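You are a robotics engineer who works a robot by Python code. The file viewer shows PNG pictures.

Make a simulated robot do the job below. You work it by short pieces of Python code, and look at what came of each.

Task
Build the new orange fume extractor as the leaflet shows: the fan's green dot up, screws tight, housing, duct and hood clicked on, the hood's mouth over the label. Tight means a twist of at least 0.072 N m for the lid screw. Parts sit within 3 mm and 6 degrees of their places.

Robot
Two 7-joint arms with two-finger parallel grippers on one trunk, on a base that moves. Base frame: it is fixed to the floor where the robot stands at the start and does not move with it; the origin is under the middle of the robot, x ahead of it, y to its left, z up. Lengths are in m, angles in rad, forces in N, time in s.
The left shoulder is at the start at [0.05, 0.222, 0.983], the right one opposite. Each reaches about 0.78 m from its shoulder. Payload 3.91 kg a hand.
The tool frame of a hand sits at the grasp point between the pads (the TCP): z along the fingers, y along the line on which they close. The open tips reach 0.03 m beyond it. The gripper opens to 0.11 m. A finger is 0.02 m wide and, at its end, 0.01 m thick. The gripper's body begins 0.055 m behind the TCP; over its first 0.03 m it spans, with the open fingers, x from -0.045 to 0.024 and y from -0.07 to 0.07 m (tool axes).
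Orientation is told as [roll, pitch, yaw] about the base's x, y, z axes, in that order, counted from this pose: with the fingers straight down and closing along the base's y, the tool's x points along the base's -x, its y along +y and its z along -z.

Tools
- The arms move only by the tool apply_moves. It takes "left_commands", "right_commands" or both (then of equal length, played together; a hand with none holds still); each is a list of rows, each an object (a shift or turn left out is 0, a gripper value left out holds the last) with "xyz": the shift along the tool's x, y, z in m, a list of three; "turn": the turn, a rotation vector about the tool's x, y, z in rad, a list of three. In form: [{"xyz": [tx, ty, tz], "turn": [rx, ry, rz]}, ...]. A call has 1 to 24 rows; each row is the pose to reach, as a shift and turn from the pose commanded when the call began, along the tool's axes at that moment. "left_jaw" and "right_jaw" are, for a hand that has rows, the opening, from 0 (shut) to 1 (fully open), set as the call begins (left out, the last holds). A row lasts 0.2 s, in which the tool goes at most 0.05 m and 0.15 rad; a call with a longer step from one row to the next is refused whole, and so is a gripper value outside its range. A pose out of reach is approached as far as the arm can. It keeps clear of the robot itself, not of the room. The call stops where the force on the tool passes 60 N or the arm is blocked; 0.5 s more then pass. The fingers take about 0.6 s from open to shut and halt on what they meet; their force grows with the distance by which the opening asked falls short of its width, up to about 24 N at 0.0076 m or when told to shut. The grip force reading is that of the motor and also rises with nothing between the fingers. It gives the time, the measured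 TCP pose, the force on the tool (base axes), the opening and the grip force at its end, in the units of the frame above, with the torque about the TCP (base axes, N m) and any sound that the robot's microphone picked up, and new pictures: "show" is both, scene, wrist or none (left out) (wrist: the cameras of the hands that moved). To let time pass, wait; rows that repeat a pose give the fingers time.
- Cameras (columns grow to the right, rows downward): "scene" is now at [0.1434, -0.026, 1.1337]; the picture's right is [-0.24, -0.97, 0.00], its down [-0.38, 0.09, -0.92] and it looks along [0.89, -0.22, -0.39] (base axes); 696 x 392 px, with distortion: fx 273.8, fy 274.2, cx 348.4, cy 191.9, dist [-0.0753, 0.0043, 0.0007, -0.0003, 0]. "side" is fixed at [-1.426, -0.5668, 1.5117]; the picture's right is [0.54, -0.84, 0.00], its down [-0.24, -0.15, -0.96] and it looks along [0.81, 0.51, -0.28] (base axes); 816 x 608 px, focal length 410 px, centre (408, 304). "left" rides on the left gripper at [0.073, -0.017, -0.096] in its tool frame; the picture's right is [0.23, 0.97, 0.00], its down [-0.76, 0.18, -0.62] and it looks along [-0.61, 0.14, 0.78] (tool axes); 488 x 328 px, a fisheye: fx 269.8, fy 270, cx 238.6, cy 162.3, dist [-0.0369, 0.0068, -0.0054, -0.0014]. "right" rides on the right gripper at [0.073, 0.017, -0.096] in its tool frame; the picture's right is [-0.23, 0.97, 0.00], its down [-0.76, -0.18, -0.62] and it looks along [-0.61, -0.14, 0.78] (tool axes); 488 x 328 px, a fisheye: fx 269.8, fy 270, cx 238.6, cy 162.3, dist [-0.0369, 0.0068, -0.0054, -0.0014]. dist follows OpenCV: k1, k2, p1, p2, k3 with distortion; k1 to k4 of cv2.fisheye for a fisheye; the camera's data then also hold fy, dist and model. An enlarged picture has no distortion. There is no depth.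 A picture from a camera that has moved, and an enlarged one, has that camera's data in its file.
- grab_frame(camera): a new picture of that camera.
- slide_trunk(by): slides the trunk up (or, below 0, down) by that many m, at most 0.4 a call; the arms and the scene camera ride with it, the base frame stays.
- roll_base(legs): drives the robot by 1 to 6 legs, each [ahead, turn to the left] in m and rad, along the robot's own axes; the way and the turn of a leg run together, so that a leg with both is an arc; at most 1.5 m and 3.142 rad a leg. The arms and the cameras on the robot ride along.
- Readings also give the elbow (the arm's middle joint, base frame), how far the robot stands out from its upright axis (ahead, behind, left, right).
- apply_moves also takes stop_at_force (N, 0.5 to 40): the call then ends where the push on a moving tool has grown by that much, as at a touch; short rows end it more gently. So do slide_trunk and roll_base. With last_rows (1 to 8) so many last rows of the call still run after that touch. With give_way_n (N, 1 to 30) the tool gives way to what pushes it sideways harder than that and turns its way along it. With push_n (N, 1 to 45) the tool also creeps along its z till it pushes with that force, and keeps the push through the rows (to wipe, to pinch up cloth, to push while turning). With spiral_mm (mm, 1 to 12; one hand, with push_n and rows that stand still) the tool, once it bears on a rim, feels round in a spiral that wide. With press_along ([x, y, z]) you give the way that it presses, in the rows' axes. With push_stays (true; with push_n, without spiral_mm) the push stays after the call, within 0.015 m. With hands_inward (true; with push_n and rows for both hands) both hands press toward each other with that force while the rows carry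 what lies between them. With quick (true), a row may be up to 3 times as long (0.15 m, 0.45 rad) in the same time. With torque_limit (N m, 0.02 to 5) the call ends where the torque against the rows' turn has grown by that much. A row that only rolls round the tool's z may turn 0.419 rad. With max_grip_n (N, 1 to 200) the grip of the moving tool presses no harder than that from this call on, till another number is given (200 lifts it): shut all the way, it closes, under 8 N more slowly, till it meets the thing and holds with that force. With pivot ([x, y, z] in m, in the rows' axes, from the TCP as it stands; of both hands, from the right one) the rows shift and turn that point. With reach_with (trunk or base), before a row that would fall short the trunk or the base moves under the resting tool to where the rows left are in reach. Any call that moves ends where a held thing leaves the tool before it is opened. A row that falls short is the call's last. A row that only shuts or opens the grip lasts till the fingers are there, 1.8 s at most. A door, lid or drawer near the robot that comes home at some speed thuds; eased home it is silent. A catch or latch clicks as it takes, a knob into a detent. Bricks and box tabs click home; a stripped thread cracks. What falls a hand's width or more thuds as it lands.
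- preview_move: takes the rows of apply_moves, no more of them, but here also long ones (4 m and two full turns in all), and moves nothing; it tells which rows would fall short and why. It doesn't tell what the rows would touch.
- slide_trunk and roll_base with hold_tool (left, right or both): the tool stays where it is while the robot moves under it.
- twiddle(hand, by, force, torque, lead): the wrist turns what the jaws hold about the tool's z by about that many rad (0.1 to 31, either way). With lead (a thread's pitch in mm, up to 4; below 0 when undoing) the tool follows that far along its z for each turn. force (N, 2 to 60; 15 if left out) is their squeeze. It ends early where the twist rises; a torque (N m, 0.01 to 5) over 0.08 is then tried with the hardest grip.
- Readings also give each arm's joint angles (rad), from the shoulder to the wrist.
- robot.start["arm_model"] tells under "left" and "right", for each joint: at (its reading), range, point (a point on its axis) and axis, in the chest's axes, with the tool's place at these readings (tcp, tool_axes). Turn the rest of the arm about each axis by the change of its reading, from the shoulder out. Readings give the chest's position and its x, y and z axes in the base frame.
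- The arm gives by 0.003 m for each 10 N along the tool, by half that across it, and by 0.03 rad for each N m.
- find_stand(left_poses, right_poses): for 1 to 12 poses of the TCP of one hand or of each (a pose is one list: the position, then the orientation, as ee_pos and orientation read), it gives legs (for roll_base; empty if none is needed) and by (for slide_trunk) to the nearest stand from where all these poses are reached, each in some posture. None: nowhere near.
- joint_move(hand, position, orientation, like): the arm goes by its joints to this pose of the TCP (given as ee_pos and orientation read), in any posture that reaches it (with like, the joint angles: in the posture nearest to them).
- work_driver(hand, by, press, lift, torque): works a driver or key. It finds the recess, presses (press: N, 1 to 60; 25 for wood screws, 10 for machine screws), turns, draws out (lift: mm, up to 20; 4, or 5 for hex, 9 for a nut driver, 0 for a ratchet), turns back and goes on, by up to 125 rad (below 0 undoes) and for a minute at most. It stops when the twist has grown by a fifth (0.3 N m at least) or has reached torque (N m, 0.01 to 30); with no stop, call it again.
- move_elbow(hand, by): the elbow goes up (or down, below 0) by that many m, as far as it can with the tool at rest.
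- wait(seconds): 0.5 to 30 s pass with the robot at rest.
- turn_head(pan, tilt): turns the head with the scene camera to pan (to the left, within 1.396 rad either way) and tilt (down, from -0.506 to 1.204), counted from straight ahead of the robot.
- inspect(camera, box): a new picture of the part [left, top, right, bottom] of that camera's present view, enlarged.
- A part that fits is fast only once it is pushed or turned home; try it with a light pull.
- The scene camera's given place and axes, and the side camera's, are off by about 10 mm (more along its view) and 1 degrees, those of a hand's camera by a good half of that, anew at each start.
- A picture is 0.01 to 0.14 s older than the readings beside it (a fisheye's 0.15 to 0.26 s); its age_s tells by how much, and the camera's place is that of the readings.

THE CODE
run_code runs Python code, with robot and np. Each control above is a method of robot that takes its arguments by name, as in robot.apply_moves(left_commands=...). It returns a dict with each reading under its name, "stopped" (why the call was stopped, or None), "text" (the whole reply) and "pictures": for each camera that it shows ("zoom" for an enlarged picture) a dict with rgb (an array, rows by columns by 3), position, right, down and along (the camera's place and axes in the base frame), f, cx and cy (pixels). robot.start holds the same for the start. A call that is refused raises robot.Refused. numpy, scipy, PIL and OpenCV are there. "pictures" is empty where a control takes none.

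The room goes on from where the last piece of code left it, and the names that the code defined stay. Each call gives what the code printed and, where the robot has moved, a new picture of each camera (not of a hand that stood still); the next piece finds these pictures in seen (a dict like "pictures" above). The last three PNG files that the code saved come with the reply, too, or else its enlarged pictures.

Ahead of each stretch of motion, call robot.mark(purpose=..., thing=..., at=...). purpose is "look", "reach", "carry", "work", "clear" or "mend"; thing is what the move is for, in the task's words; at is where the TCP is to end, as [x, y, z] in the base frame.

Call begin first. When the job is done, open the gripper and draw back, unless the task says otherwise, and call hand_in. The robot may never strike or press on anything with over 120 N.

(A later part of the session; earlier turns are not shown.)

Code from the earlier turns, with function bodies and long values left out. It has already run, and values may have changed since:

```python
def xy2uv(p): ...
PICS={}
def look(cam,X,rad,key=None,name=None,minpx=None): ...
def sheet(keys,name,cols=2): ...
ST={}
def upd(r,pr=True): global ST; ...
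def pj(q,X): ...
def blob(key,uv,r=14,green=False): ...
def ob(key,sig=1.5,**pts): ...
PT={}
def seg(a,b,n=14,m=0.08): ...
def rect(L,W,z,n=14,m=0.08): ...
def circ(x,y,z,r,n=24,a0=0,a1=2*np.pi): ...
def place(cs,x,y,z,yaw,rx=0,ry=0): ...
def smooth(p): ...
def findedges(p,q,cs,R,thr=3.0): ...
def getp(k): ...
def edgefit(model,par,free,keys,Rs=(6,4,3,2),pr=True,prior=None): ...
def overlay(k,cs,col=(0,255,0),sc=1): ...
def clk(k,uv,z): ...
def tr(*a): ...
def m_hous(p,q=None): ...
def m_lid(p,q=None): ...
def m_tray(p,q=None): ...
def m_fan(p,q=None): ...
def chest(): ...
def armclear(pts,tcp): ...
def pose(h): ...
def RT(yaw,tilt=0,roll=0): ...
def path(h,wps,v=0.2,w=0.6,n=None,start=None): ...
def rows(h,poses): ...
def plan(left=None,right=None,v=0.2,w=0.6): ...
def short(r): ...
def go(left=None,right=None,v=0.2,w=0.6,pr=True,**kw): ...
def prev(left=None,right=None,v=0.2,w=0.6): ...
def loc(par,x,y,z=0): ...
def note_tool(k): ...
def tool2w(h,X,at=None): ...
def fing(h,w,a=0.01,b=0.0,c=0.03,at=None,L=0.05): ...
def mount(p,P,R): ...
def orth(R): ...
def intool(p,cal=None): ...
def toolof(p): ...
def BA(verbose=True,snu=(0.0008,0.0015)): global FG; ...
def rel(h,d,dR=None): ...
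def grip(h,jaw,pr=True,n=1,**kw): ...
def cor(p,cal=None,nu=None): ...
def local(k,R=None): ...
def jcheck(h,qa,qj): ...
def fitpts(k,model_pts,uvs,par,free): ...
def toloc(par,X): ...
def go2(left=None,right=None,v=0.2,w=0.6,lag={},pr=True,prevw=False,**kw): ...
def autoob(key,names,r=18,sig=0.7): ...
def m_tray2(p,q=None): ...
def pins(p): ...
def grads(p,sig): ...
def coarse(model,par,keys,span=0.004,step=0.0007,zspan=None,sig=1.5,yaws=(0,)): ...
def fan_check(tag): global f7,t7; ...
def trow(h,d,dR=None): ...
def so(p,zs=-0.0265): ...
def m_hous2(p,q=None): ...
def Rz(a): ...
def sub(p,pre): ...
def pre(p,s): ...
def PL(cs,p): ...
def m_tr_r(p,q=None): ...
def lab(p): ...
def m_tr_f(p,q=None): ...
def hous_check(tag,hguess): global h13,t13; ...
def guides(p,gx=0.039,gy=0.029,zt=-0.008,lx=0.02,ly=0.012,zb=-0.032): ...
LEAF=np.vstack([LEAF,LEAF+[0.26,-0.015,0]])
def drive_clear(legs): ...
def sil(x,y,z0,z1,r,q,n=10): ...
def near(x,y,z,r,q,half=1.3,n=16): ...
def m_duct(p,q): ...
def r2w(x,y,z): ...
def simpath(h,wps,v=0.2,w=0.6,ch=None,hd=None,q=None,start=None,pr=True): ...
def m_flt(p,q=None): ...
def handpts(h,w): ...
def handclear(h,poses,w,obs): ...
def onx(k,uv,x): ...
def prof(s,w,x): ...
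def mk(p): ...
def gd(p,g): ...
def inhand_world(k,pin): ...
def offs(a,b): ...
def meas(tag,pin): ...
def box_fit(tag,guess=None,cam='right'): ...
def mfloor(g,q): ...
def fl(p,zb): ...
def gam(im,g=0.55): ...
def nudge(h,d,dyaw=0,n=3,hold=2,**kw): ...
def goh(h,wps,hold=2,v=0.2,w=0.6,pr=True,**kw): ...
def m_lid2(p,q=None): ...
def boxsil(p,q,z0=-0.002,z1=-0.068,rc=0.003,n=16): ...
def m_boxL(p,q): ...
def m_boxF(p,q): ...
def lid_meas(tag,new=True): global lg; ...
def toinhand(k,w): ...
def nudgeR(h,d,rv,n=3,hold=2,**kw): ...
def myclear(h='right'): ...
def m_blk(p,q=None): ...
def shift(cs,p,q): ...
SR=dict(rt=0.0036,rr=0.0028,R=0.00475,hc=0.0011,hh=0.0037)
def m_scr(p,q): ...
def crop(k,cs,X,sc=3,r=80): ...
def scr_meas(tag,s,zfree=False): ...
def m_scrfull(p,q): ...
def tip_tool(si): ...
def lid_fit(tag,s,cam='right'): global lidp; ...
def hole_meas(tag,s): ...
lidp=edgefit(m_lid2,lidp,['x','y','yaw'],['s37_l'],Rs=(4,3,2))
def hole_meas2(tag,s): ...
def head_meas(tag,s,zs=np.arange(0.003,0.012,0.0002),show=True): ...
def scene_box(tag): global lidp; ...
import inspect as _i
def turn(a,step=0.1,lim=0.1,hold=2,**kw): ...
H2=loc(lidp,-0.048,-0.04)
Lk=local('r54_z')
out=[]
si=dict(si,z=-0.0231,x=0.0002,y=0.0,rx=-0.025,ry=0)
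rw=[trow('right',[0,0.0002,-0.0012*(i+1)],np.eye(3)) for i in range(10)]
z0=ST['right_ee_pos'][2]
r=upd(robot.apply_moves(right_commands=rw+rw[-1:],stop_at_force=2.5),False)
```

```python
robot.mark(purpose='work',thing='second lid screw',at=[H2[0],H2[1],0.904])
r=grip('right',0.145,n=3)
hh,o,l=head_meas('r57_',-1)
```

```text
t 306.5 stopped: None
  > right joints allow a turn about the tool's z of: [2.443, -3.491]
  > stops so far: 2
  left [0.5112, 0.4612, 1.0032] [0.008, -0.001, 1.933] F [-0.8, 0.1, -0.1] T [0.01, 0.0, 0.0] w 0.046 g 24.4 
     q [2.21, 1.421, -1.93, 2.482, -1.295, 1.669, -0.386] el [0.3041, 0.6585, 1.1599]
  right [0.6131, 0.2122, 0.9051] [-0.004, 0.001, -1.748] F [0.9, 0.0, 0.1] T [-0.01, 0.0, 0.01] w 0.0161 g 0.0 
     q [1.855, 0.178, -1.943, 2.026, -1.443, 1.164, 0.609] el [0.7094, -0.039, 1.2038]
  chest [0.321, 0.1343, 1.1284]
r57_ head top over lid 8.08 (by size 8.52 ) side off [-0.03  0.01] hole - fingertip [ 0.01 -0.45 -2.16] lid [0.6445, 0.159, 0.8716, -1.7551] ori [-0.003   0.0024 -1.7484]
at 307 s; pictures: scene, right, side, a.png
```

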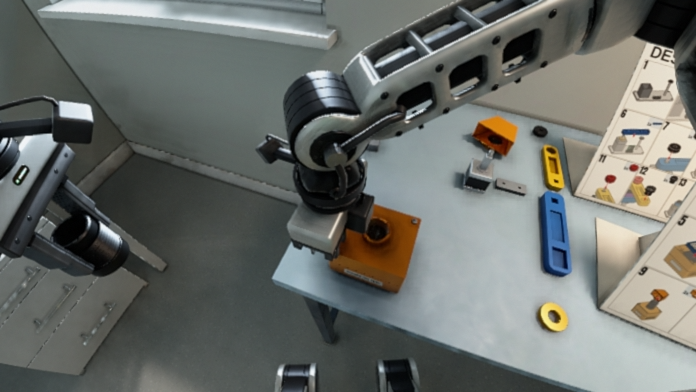

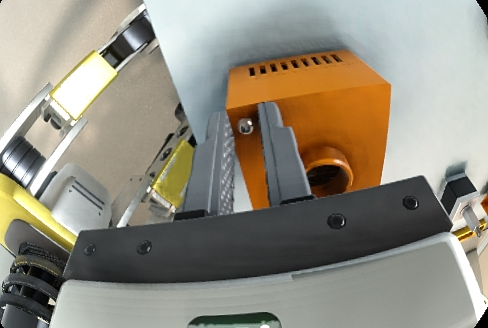

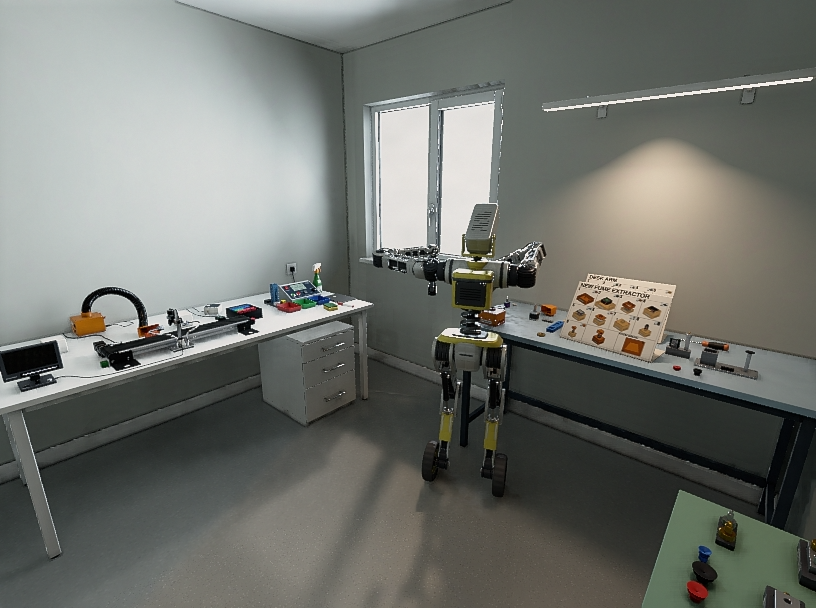

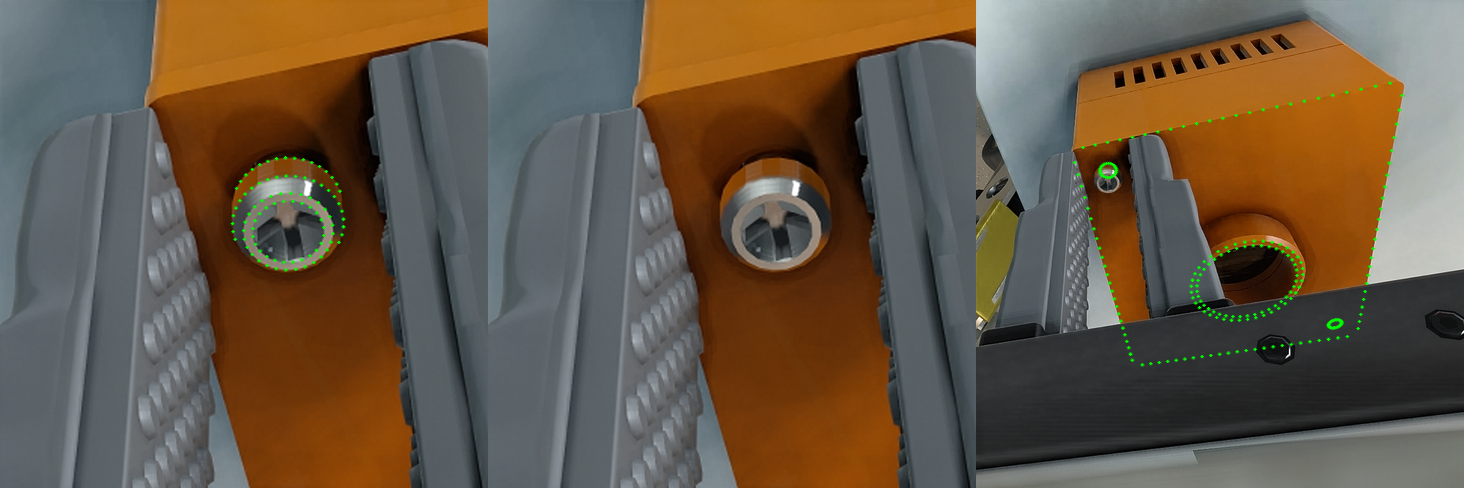

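```python
r=upd(robot.twiddle(hand='right',by=6.3,force=15,torque=0.06,lead=0.5),False); short(r); print(myclear())
hh,o,l=head_meas('r58_',-1)
```

```text
t 330.1 stopped: None
  > stops so far: 2
  > fingers rolled: 6.301
  > strokes: 4
  left [0.5112, 0.4612, 1.0032] [0.008, -0.001, 1.933] F [0.0, 0.2, -1.0] T [0.02, -0.03, 0.01] w 0.046 g 24.1 
     q [2.203, 1.422, -1.936, 2.484, -1.304, 1.663, -0.386] el [0.3032, 0.6548, 1.1635]
  right [0.6127, 0.212, 0.9051] [-0.011, 0.001, -1.768] F [0.6, 0.0, 0.1] T [-0.03, -0.04, 0.02] w 0.0153 g 0.0 
     q [1.649, 0.236, -1.768, 2.023, -1.573, 1.372, 0.642] el [0.7238, -0.0544, 1.1517]
  chest [0.3198, 0.1326, 1.1318]
0.22032504118172644
r58_ head top over lid 7.19 (by size 7.26 ) side off [ 0.19 -0.08] hole - fingertip [-0.2  -0.09 -1.8 ] lid [0.6441, 0.1576, 0.8727, -1.7505] ori [-0.0103 -0.0012 -1.7718]
at 330 s; pictures: scene, side, a.png
```

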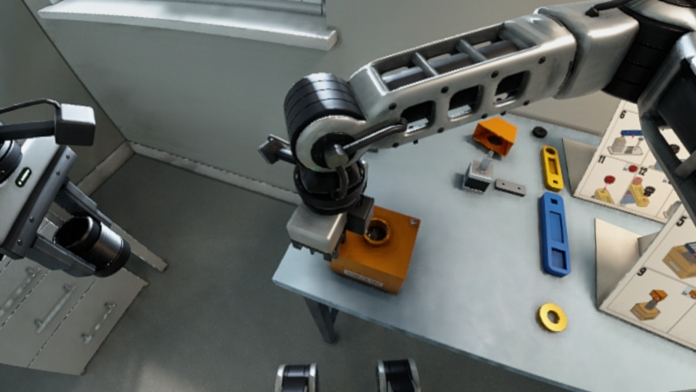

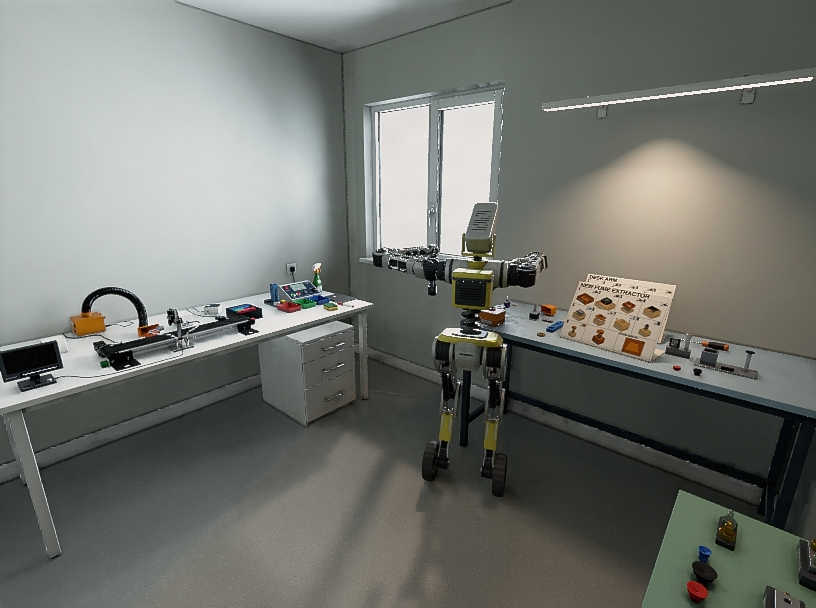

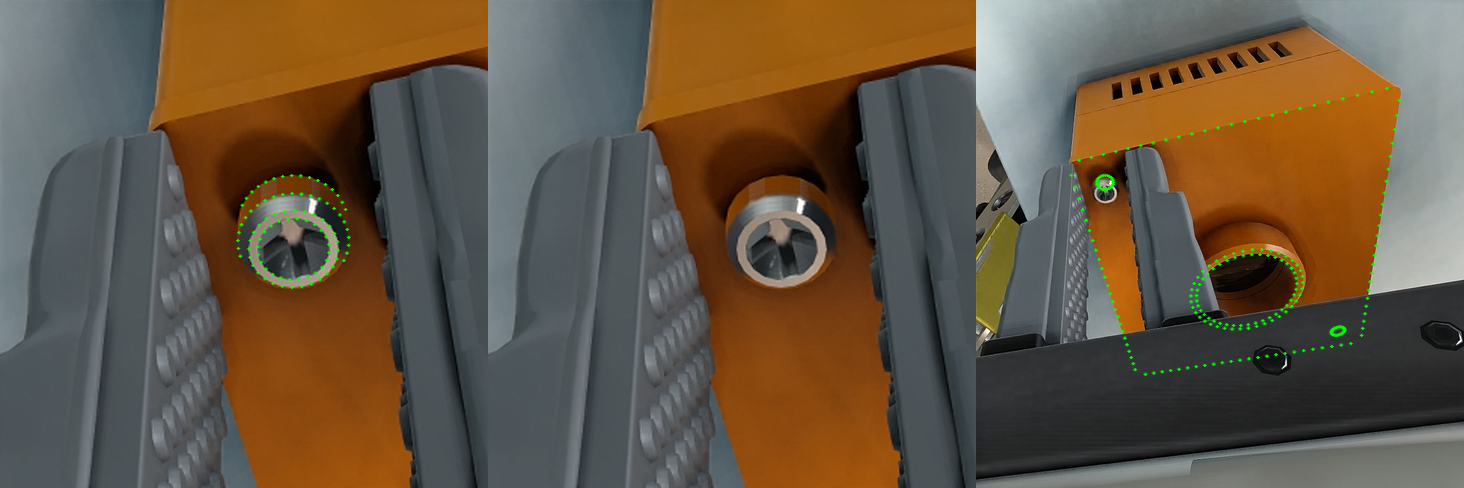

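```python
r=upd(robot.twiddle(hand='right',by=12.57,force=20,torque=0.05,lead=0.25),False); short(r); print(myclear())
hh,o,l=head_meas('r59_',-1)
```

```text
t 379.8 stopped: None
  > stops so far: 2
  > fingers rolled: 12.566
  > strokes: 8
  left [0.5112, 0.4612, 1.0032] [0.008, -0.001, 1.933] F [0.8, -0.1, 0.6] T [0.0, -0.01, 0.01] w 0.046 g 23.6 
     q [2.203, 1.422, -1.936, 2.484, -1.304, 1.663, -0.386] el [0.3032, 0.6548, 1.1635]
  right [0.6121, 0.2122, 0.9035] [-0.026, -0.003, -1.779] F [0.6, -0.1, -0.2] T [-0.02, 0.01, -0.01] w 0.0152 g 0.0 
     q [1.459, 0.26, -1.599, 2.018, -1.67, 1.553, 0.63] el [0.7186, -0.0609, 1.0971]
  chest [0.3198, 0.1326, 1.1318]
0.19797207757008484
r59_ head top over lid 5.74 (by size 5.87 ) side off [ 0.07 -0.03] hole - fingertip [ 0.06  0.49 -2.31] lid [0.6429, 0.1589, 0.8726, -1.753] ori [-0.0246 -0.0017 -1.7796]
at 380 s; pictures: scene, side, a.png
```

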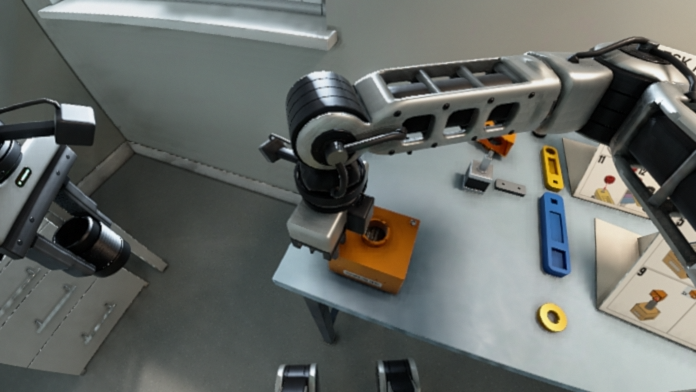

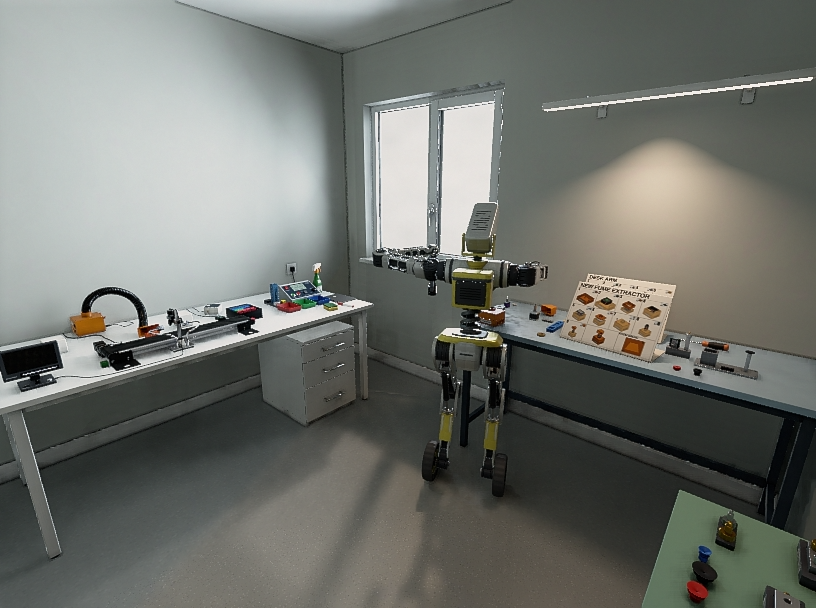

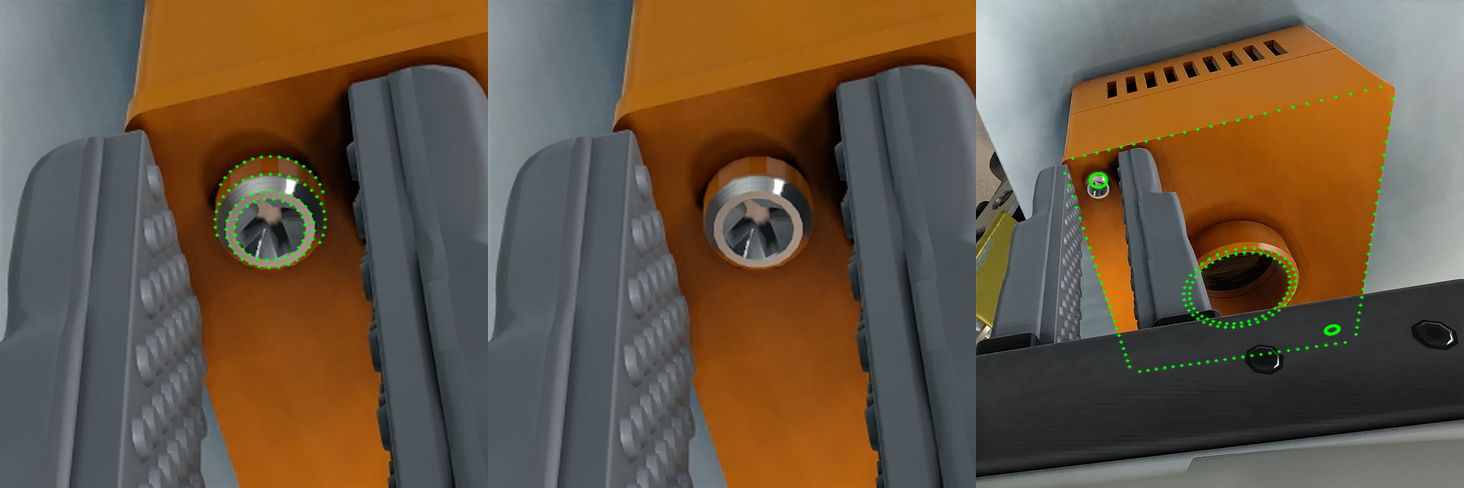

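```python
P,R=pose('right'); z=R[:,2]; rv=np.cross(z,[0,0,-1]); d=o+0.03*np.array([z[0],z[1],0]); d[2]=-0.0006; print(rv,d)
r=nudgeR('right',d*[0.8,0.8,1],rv,n=2,hold=2)
hh,o,l=head_meas('r60_',-1,show=False)
if np.linalg.norm(o[:2])<0.001:
    r=upd(robot.twiddle(hand='right',by=16,force=24,torque=0.04,lead=0.15),False); short(r); print(myclear())
    hh,o,l=head_meas('r61_',-1)
```

```text
[-0.0024 -0.0261 -0.    ] [-0.0007  0.0006 -0.0006]
r60_ head top over lid 5.57 (by size 5.33 ) side off [ 0.27 -0.11] hole - fingertip [-0.1   0.74 -1.91] lid [0.6438, 0.1597, 0.8724, -1.7512] ori [ 0.0027  0.0001 -1.7785]
t 413.6 stopped: the twist at the wrist rose to the torque asked for
  > stops so far: 2
  > fingers rolled: 6.178
  > strokes: 5
  > stopped: the twist at the wrist rose to the torque asked for
  left [0.5112, 0.4612, 1.0032] [0.008, -0.001, 1.933] F [0.2, -0.1, 0.0] T [-0.03, 0.0, 0.03] w 0.046 g 23.8 
     q [2.203, 1.422, -1.936, 2.484, -1.304, 1.663, -0.386] el [0.3032, 0.6548, 1.1635]
  right [0.6121, 0.2127, 0.9044] [0.005, 0.006, -1.096] F [-0.2, -0.3, 0.2] T [-0.01, 0.01, -0.04] w 0.015 g 0.0 
     q [1.45, 0.255, -1.593, 2.032, -1.705, 1.569, -0.033] el [0.7176, -0.057, 1.0962]
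  chest [0.3198, 0.1326, 1.1318]
0.19888217663390126
r61_ head top over lid 5.21 (by size 4.12 ) side off [0.2  0.06] hole - fingertip [-0.47  0.54 -1.49] lid [0.6427, 0.1595, 0.8718, -1.7575] ori [ 0.0069  0.0058 -1.095 ]
at 414 s; pictures: scene, right, side, a.png
```

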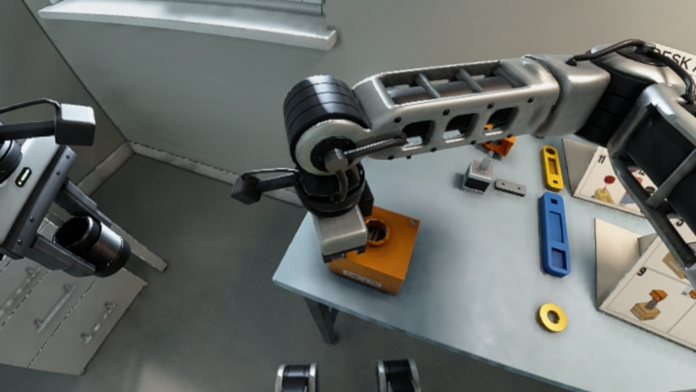

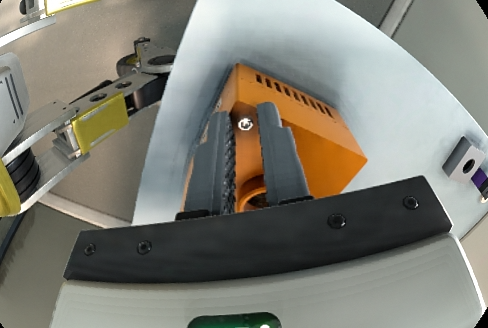

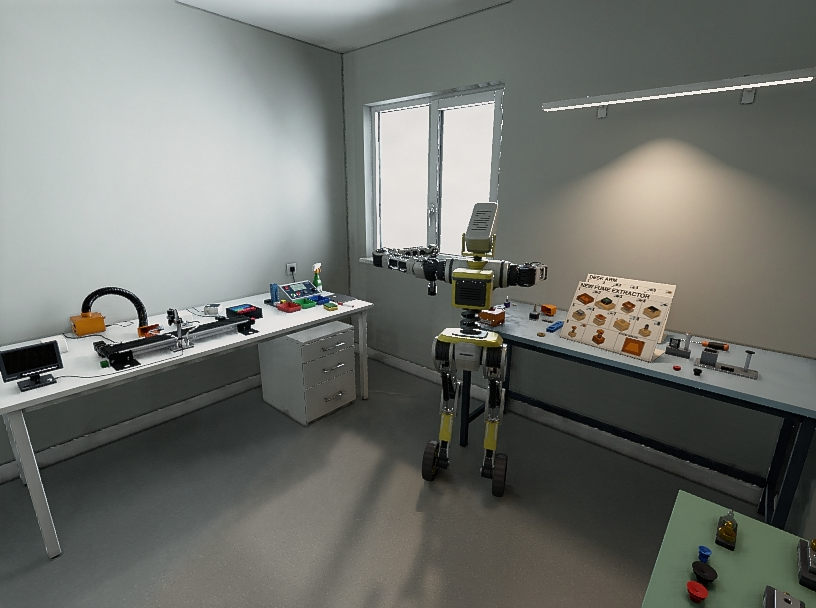

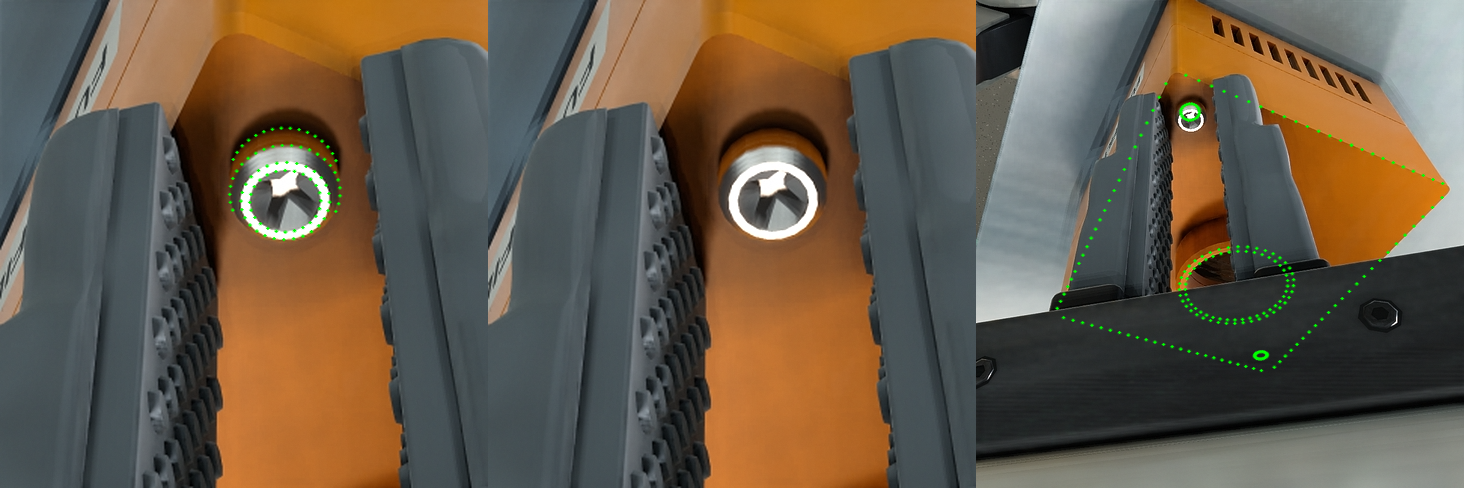

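```python
r=nudge('right',[-0.0003,0.0003,-0.0002],n=1,hold=0)
r=grip('right',0.0,n=3,pr=False); print(r['right_mean force'],r['right_grip_width'])
Hs=loc(lidp,-0.048,-0.04)+[0,0,0.004]
look('right',Hs,0.011,'k1')
r=turn(1.0,step=0.17,lim=None,hold=0)
look('right',Hs,0.011,'k2'); sheet(['k1','k2'],'a.png')
```

```text
[-0.12, 0.36, -0.06] 0.0077
t 416.5 stopped: None
  > right joints allow a turn about the tool's z of: [2.094, -3.84]
  > stops so far: 2
  left [0.5112, 0.4613, 1.0032] [0.008, -0.001, 1.933] F [0.3, 0.2, -0.4] T [-0.01, -0.04, -0.04] w 0.046 g 23.6 
     q [2.203, 1.422, -1.936, 2.484, -1.304, 1.663, -0.386] el [0.3032, 0.6548, 1.1635]
  right [0.6118, 0.2136, 0.9041] [0.0, 0.013, -2.092] F [0.1, -0.4, 0.1] T [-0.01, -0.09, 0.04] w 0.0081 g 24.1 
     q [1.401, 0.253, -1.552, 2.035, -1.738, 1.616, 0.958] el [0.7155, -0.058, 1.0838]
  chest [0.3198, 0.1327, 1.1318]
None
at 417 s; pictures: scene, right, side, a.png
```

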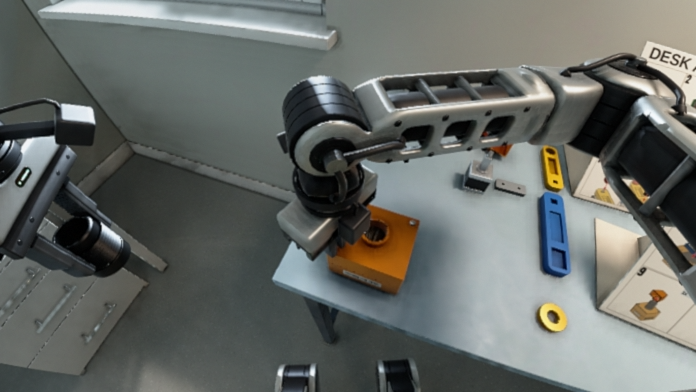

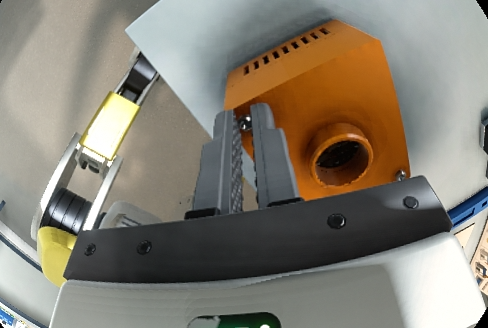

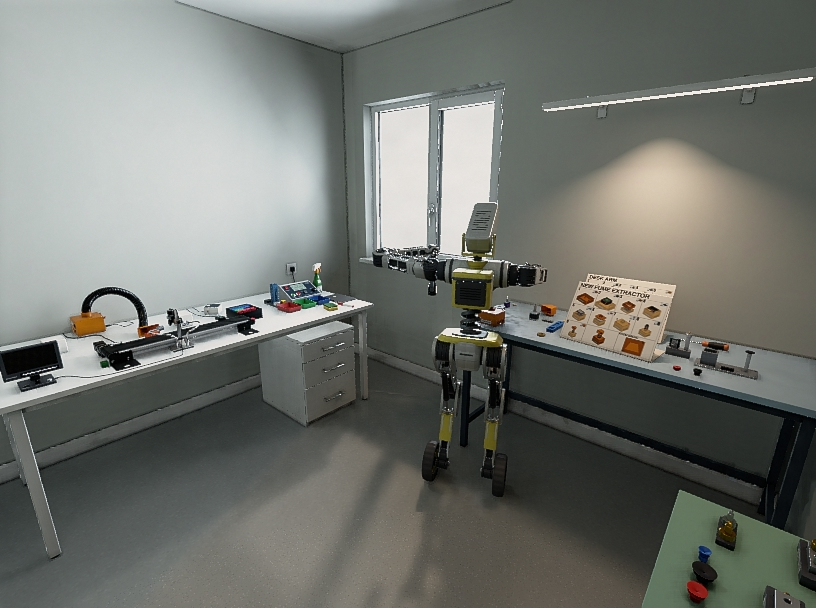

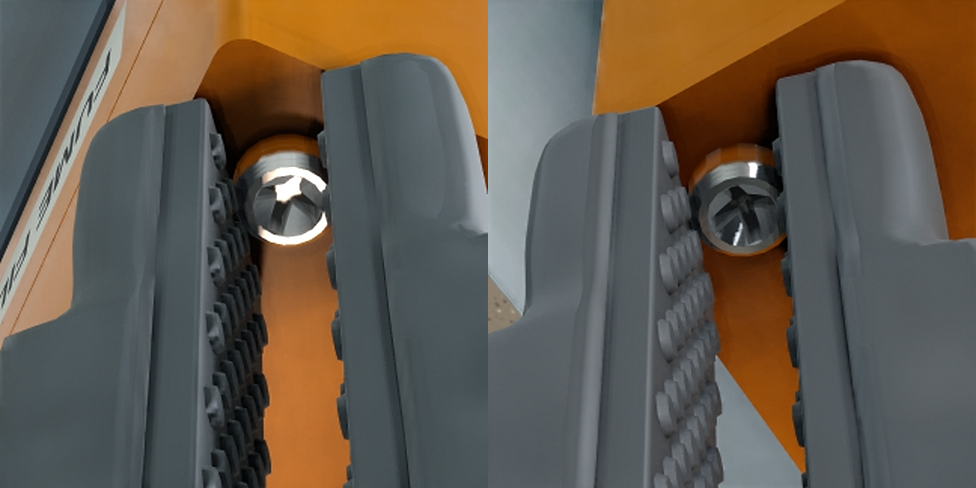

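```python
r=grip('right',0.17,n=2,pr=False)
look('right',Hs,0.011,'k3')
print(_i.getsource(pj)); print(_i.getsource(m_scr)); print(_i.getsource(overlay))
import cv2
def rectify(k,C,half=0.006,n=360,yaw=0.0):
    """top view: image right = world -y (rotated by yaw), image up = world +x"""
    a=np.linspace(-half,half,n); U,V=np.meshgrid(a,a)
    X=(np.stack([-V,-U,0*U],-1).reshape(-1,3)@Rz(yaw).T)+C
    uv=pj(k,X).reshape(n,n,2).astype(np.float32)
    return cv2.remap(PICS[k]['rgb'],uv[...,0],uv[...,1],cv2.INTER_CUBIC)
def headfit(k,s):
    Hh=loc(lidp,s*0.048,s*0.04); g=dict(SR,x=Hh[0],y=Hh[1],z=0.8758,yaw=0)
    g=coarse(m_scr,g,[k],span=0.004,step=0.0002,zspan=0.00001,sig=0.8); g=edgefit(m_scr,g,['x','y'],[k],Rs=(3,2,2),pr=False); return np.array([g['x'],g['y'],g['z']])
ims=[];ims2=[]
for k,s in(('h1fz',1),('h1cz',1),('r61_z',-1),('k3',-1)):
    C=headfit(k,s); ims.append(rectify(k,C)); ims2.append(rectify(k,C-[0,0,0.0028]))
sheet(ims+ims2,'a.png',4)
```

```text
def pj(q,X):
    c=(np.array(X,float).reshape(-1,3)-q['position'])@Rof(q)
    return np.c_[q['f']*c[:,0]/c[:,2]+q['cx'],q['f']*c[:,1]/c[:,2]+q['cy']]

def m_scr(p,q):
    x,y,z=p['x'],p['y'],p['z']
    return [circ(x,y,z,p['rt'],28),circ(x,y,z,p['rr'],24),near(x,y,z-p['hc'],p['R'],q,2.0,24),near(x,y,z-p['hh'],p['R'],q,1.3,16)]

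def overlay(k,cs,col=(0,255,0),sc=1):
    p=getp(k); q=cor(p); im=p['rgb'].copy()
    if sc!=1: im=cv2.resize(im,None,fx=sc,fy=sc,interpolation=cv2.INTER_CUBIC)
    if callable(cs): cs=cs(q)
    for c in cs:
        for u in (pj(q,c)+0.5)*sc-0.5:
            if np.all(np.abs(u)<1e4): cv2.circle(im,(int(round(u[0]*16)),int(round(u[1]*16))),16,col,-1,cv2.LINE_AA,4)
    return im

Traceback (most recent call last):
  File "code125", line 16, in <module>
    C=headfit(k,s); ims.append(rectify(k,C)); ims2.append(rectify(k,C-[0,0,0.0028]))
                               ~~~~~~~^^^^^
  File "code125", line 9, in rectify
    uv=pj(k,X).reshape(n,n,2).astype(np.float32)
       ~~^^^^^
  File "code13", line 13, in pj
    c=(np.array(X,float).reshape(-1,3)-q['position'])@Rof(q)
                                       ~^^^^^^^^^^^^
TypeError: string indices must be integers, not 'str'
at 417 s; pictures: scene, right, side, 763_zoom.png
```

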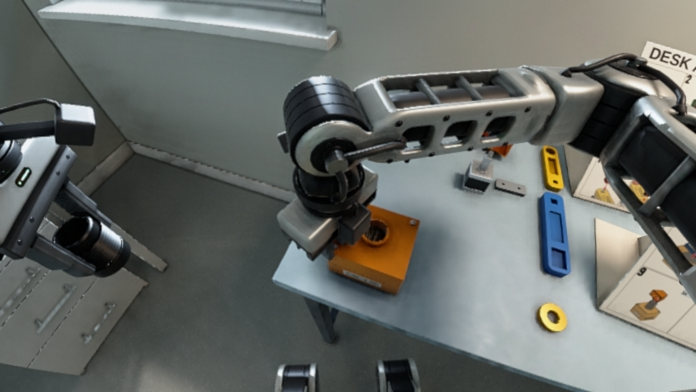

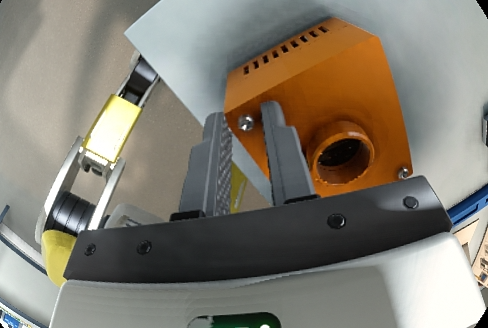

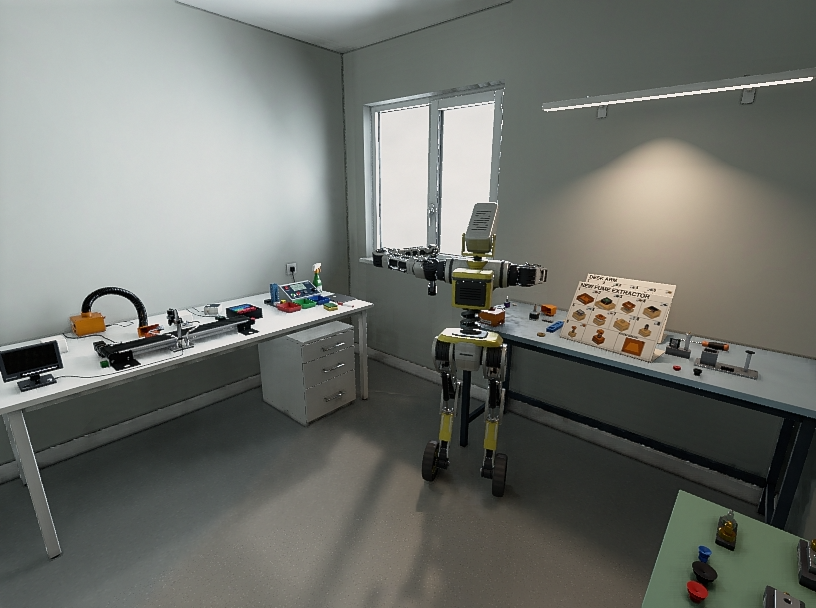

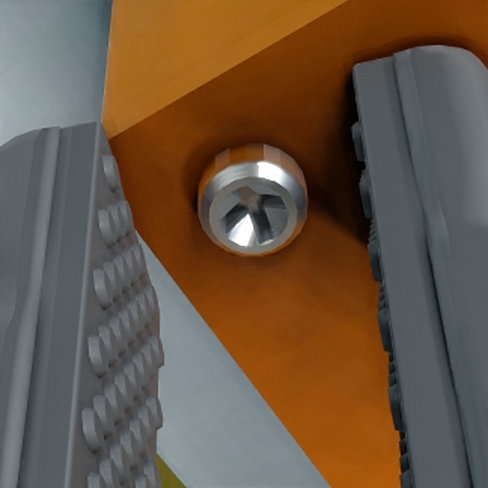

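```python
def rectify(k,C,half=0.006,n=360,yaw=0.0):
    a=np.linspace(-half,half,n); U,V=np.meshgrid(a,a)
    X=(np.stack([-V,-U,0*U],-1).reshape(-1,3)@Rz(yaw).T)+C
    uv=pj(cor(PICS[k]),X).reshape(n,n,2).astype(np.float32)
    return cv2.remap(PICS[k]['rgb'],uv[...,0],uv[...,1],cv2.INTER_CUBIC)
ims=[];ims2=[]
for k,s in(('h1fz',1),('h1cz',1),('r61_z',-1),('k3',-1)):
    C=headfit(k,s); ims.append(rectify(k,C)); ims2.append(rectify(k,C-[0,0,0.0028]))
sheet(ims+ims2,'a.png',4)
```

```text
at 417 s; pictures: a.png
```

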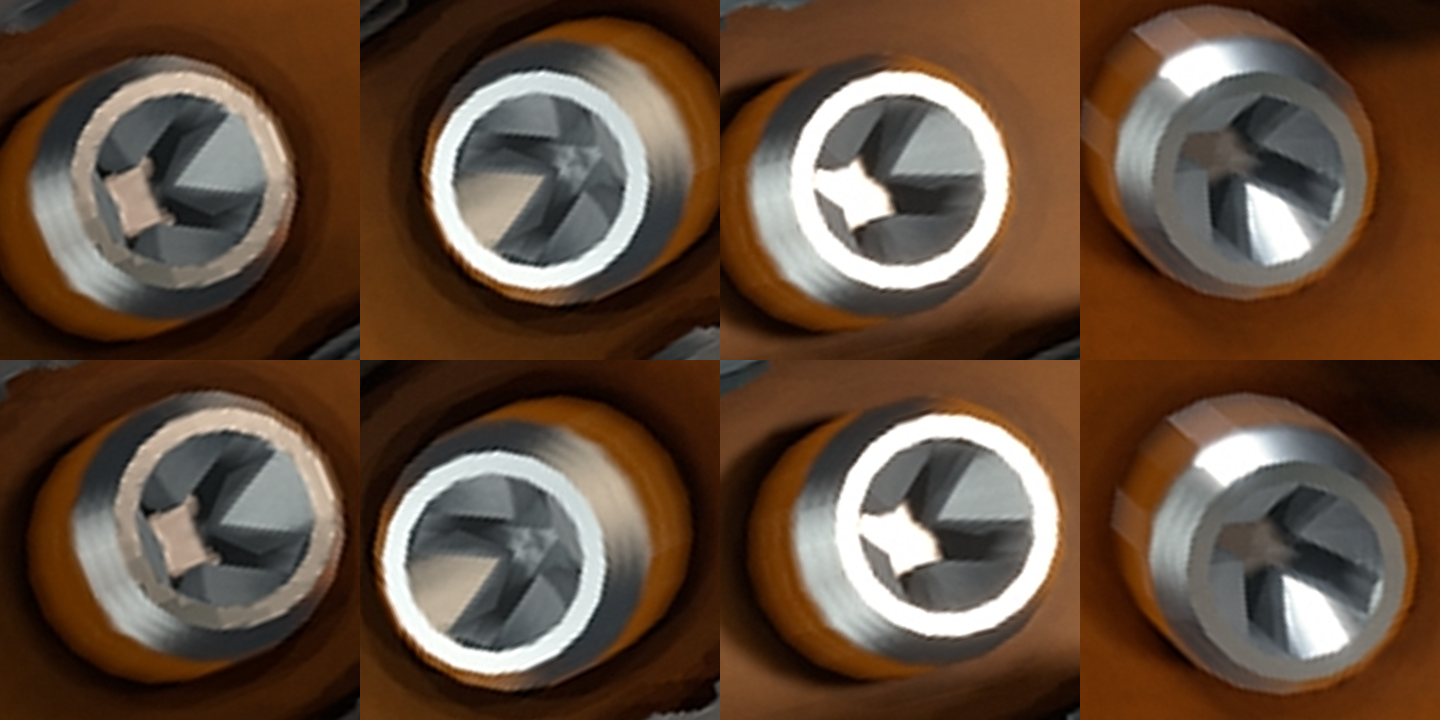

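```python
REC={1:np.radians(-24),-1:np.radians(-18)}
for k,v in PT.items(): print(k,np.round(v,4), xy2uv(np.array(v)).round(3) if np.size(v)>=2 else '')
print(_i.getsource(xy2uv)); 
uv=np.array([xy2uv(p) for p in LEAF]); print(uv.min(0),uv.max(0),LEAF[:,2].min(),LEAF[:,2].max())
print('chest uv',xy2uv(chest()[0]), 'box uv',xy2uv(np.array([lidp['x'],lidp['y'],0])))
for k in('d1','d2','d3','d4','s16','s17_all','s17','zS','zD','zE','zG','zS1'): print(k,np.round(PICS[k]['position'],3),PICS[k]['rgb'].shape,round(PICS[k]['f']))
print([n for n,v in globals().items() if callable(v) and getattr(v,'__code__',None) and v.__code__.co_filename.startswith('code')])
sheet(['s16','s17_all','s17','zS'],'a.png',2)
```

```text
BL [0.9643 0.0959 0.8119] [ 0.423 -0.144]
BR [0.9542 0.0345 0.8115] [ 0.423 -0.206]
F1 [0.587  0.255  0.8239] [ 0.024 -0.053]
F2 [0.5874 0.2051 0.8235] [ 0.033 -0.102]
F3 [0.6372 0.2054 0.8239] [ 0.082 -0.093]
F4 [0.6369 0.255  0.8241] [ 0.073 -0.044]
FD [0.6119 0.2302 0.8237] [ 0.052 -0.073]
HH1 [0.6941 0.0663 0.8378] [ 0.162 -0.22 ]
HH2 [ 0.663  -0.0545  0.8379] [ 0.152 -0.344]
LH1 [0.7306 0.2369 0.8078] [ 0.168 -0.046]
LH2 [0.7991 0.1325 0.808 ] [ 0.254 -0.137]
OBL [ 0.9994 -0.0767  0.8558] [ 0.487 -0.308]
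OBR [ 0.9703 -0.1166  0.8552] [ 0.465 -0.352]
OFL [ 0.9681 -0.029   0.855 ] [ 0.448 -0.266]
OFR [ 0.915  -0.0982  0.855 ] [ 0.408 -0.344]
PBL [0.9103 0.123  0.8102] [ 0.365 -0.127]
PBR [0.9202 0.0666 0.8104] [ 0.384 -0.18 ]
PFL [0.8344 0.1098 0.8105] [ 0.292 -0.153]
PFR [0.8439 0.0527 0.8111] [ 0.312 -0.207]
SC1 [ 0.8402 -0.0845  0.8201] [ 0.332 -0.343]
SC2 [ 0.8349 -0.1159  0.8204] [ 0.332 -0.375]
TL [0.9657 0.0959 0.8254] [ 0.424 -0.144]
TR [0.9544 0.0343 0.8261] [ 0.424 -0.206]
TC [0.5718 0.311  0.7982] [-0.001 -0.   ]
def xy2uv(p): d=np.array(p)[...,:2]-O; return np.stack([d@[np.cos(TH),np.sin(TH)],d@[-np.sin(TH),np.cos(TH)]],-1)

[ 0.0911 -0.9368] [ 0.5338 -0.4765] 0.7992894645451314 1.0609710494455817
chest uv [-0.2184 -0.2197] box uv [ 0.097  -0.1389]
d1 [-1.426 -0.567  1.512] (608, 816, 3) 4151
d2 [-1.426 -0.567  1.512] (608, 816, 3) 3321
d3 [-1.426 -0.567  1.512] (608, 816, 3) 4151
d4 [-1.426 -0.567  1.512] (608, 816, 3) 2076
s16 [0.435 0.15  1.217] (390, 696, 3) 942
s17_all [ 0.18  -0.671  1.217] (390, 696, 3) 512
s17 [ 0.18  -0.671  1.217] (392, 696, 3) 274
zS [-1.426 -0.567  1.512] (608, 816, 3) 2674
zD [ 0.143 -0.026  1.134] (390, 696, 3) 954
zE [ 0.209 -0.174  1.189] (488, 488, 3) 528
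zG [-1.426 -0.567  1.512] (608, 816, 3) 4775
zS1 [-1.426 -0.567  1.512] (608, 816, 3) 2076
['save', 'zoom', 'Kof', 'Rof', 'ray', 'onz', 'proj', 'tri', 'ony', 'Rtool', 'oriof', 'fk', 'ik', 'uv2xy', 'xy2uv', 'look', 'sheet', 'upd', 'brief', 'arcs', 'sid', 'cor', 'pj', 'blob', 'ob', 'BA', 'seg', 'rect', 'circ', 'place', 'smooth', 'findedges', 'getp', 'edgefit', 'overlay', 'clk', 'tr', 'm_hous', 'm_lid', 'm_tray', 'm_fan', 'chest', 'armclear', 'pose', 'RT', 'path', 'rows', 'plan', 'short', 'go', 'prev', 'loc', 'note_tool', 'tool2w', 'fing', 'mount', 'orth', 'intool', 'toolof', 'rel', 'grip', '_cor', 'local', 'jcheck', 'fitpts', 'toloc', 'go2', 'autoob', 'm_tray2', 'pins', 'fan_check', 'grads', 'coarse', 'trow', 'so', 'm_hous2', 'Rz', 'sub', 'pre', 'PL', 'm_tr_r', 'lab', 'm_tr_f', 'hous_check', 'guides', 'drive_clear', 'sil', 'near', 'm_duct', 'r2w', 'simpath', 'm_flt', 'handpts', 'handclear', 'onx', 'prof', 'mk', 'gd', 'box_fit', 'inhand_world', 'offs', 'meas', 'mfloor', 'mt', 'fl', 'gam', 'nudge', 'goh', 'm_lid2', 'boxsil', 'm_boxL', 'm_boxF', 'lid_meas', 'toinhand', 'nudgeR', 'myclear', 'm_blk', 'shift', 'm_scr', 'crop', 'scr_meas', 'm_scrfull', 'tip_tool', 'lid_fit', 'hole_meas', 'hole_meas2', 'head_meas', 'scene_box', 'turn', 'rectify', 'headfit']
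at 417 s; pictures: a.png
```

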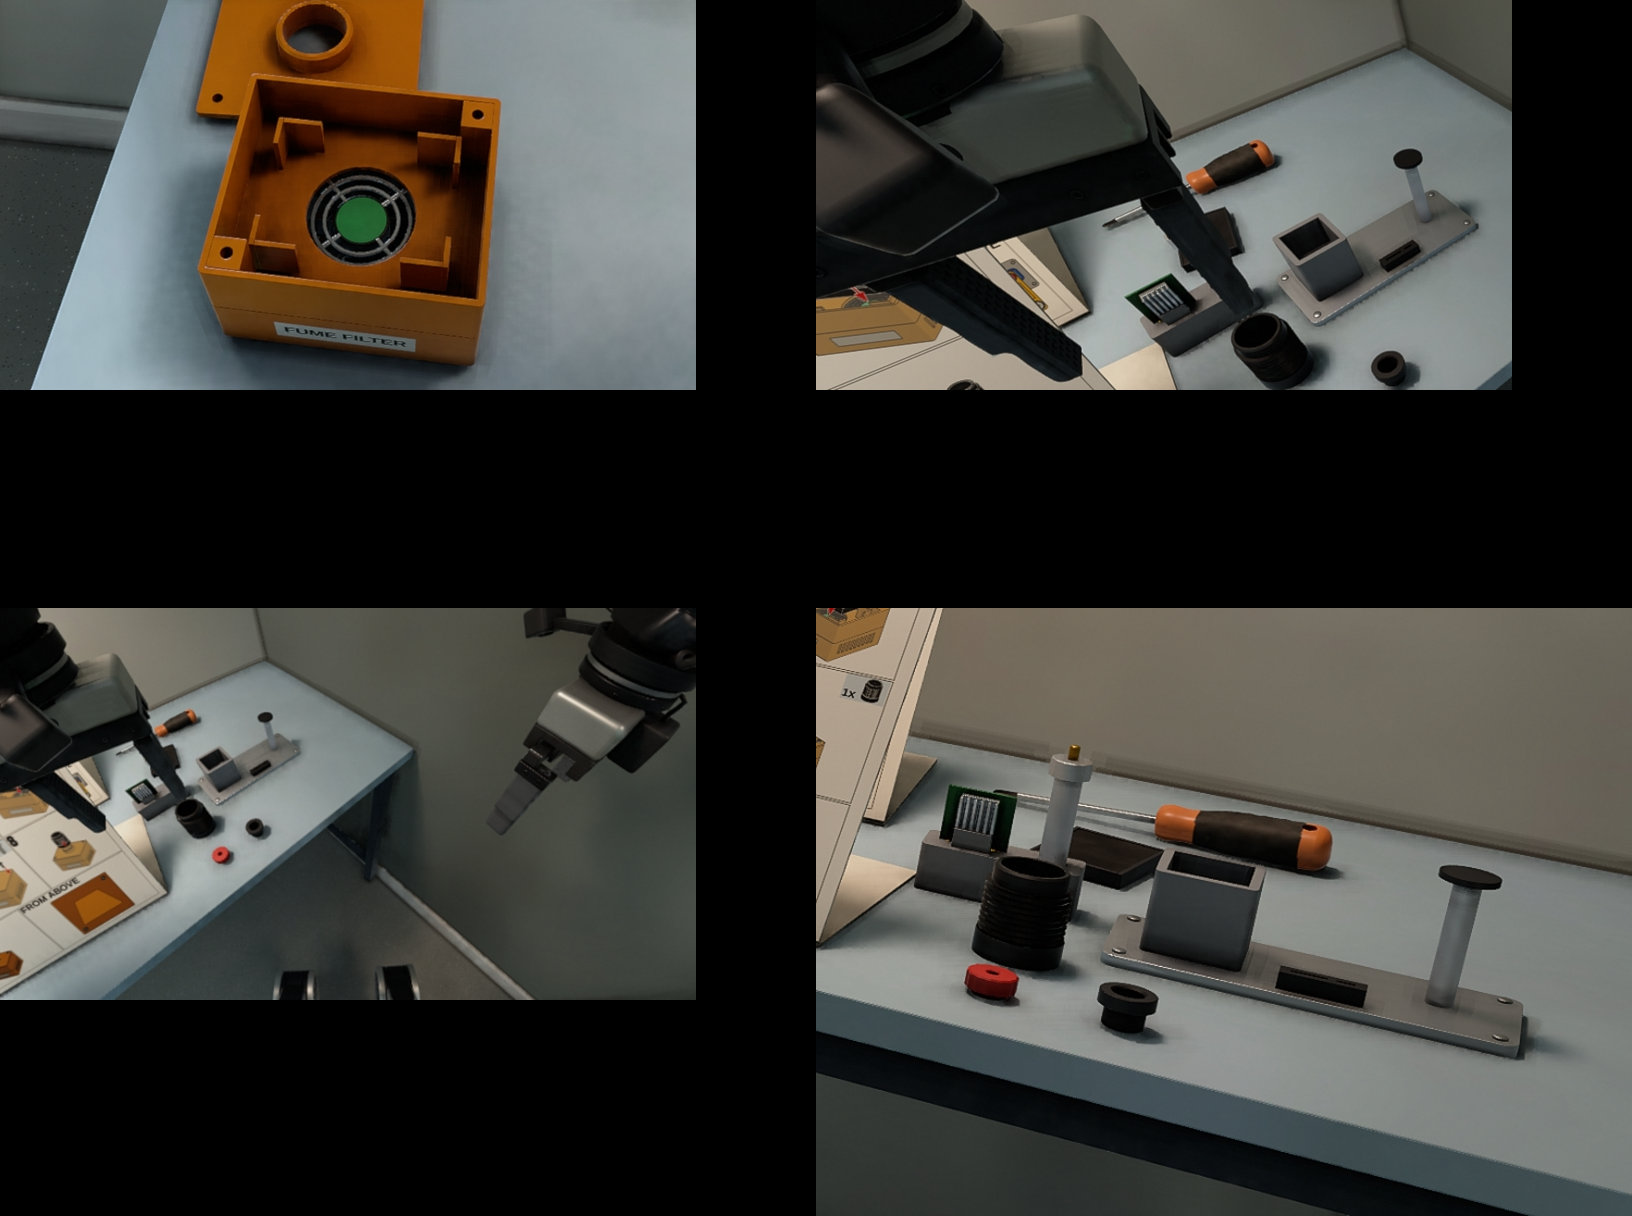

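```python
for k in('s17_f','l17_f','s18_f','l18_f','l18_c','r20_f','s20_f','r21_f','s22','r22_f'): print(k,np.round(PICS[k]['position'],3),PICS[k]['rgb'].shape,round(PICS[k]['f']))
sheet(['s20_f','s22','s18_f','s17_f'],'a.png',2); sheet(['r20_f','r21_f','r22_f','l18_f','l18_c','l17_f'],'b.png',3)
import os; print(len(os.listdir('.')), sorted(os.listdir('.'))[:10])
```

```text
s17_f [ 0.18  -0.671  1.217] (390, 696, 3) 1607
l17_f [ 0.364 -0.663  1.134] (488, 488, 3) 1220
s18_f [ 0.18  -0.671  1.219] (390, 696, 3) 1609
l18_f [ 0.554 -0.797  1.008] (488, 488, 3) 263
l18_c [ 0.554 -0.797  1.008] (488, 488, 3) 217
r20_f [ 0.825 -0.818  0.964] (488, 488, 3) 689
s20_f [ 0.323 -0.625  1.218] (390, 696, 3) 1635
r21_f [ 0.564 -0.684  1.134] (488, 488, 3) 611
s22 [0.442 0.158 1.218] (390, 696, 3) 931
r22_f [0.689 0.163 1.134] (488, 488, 3) 611
12 ['.link', '.mark', '.new', '.shown', 'a.png', 'b.png', 'c.png', 'now.json', 'pics', 'printed.txt']
at 417 s; pictures: a.png, b.png
```

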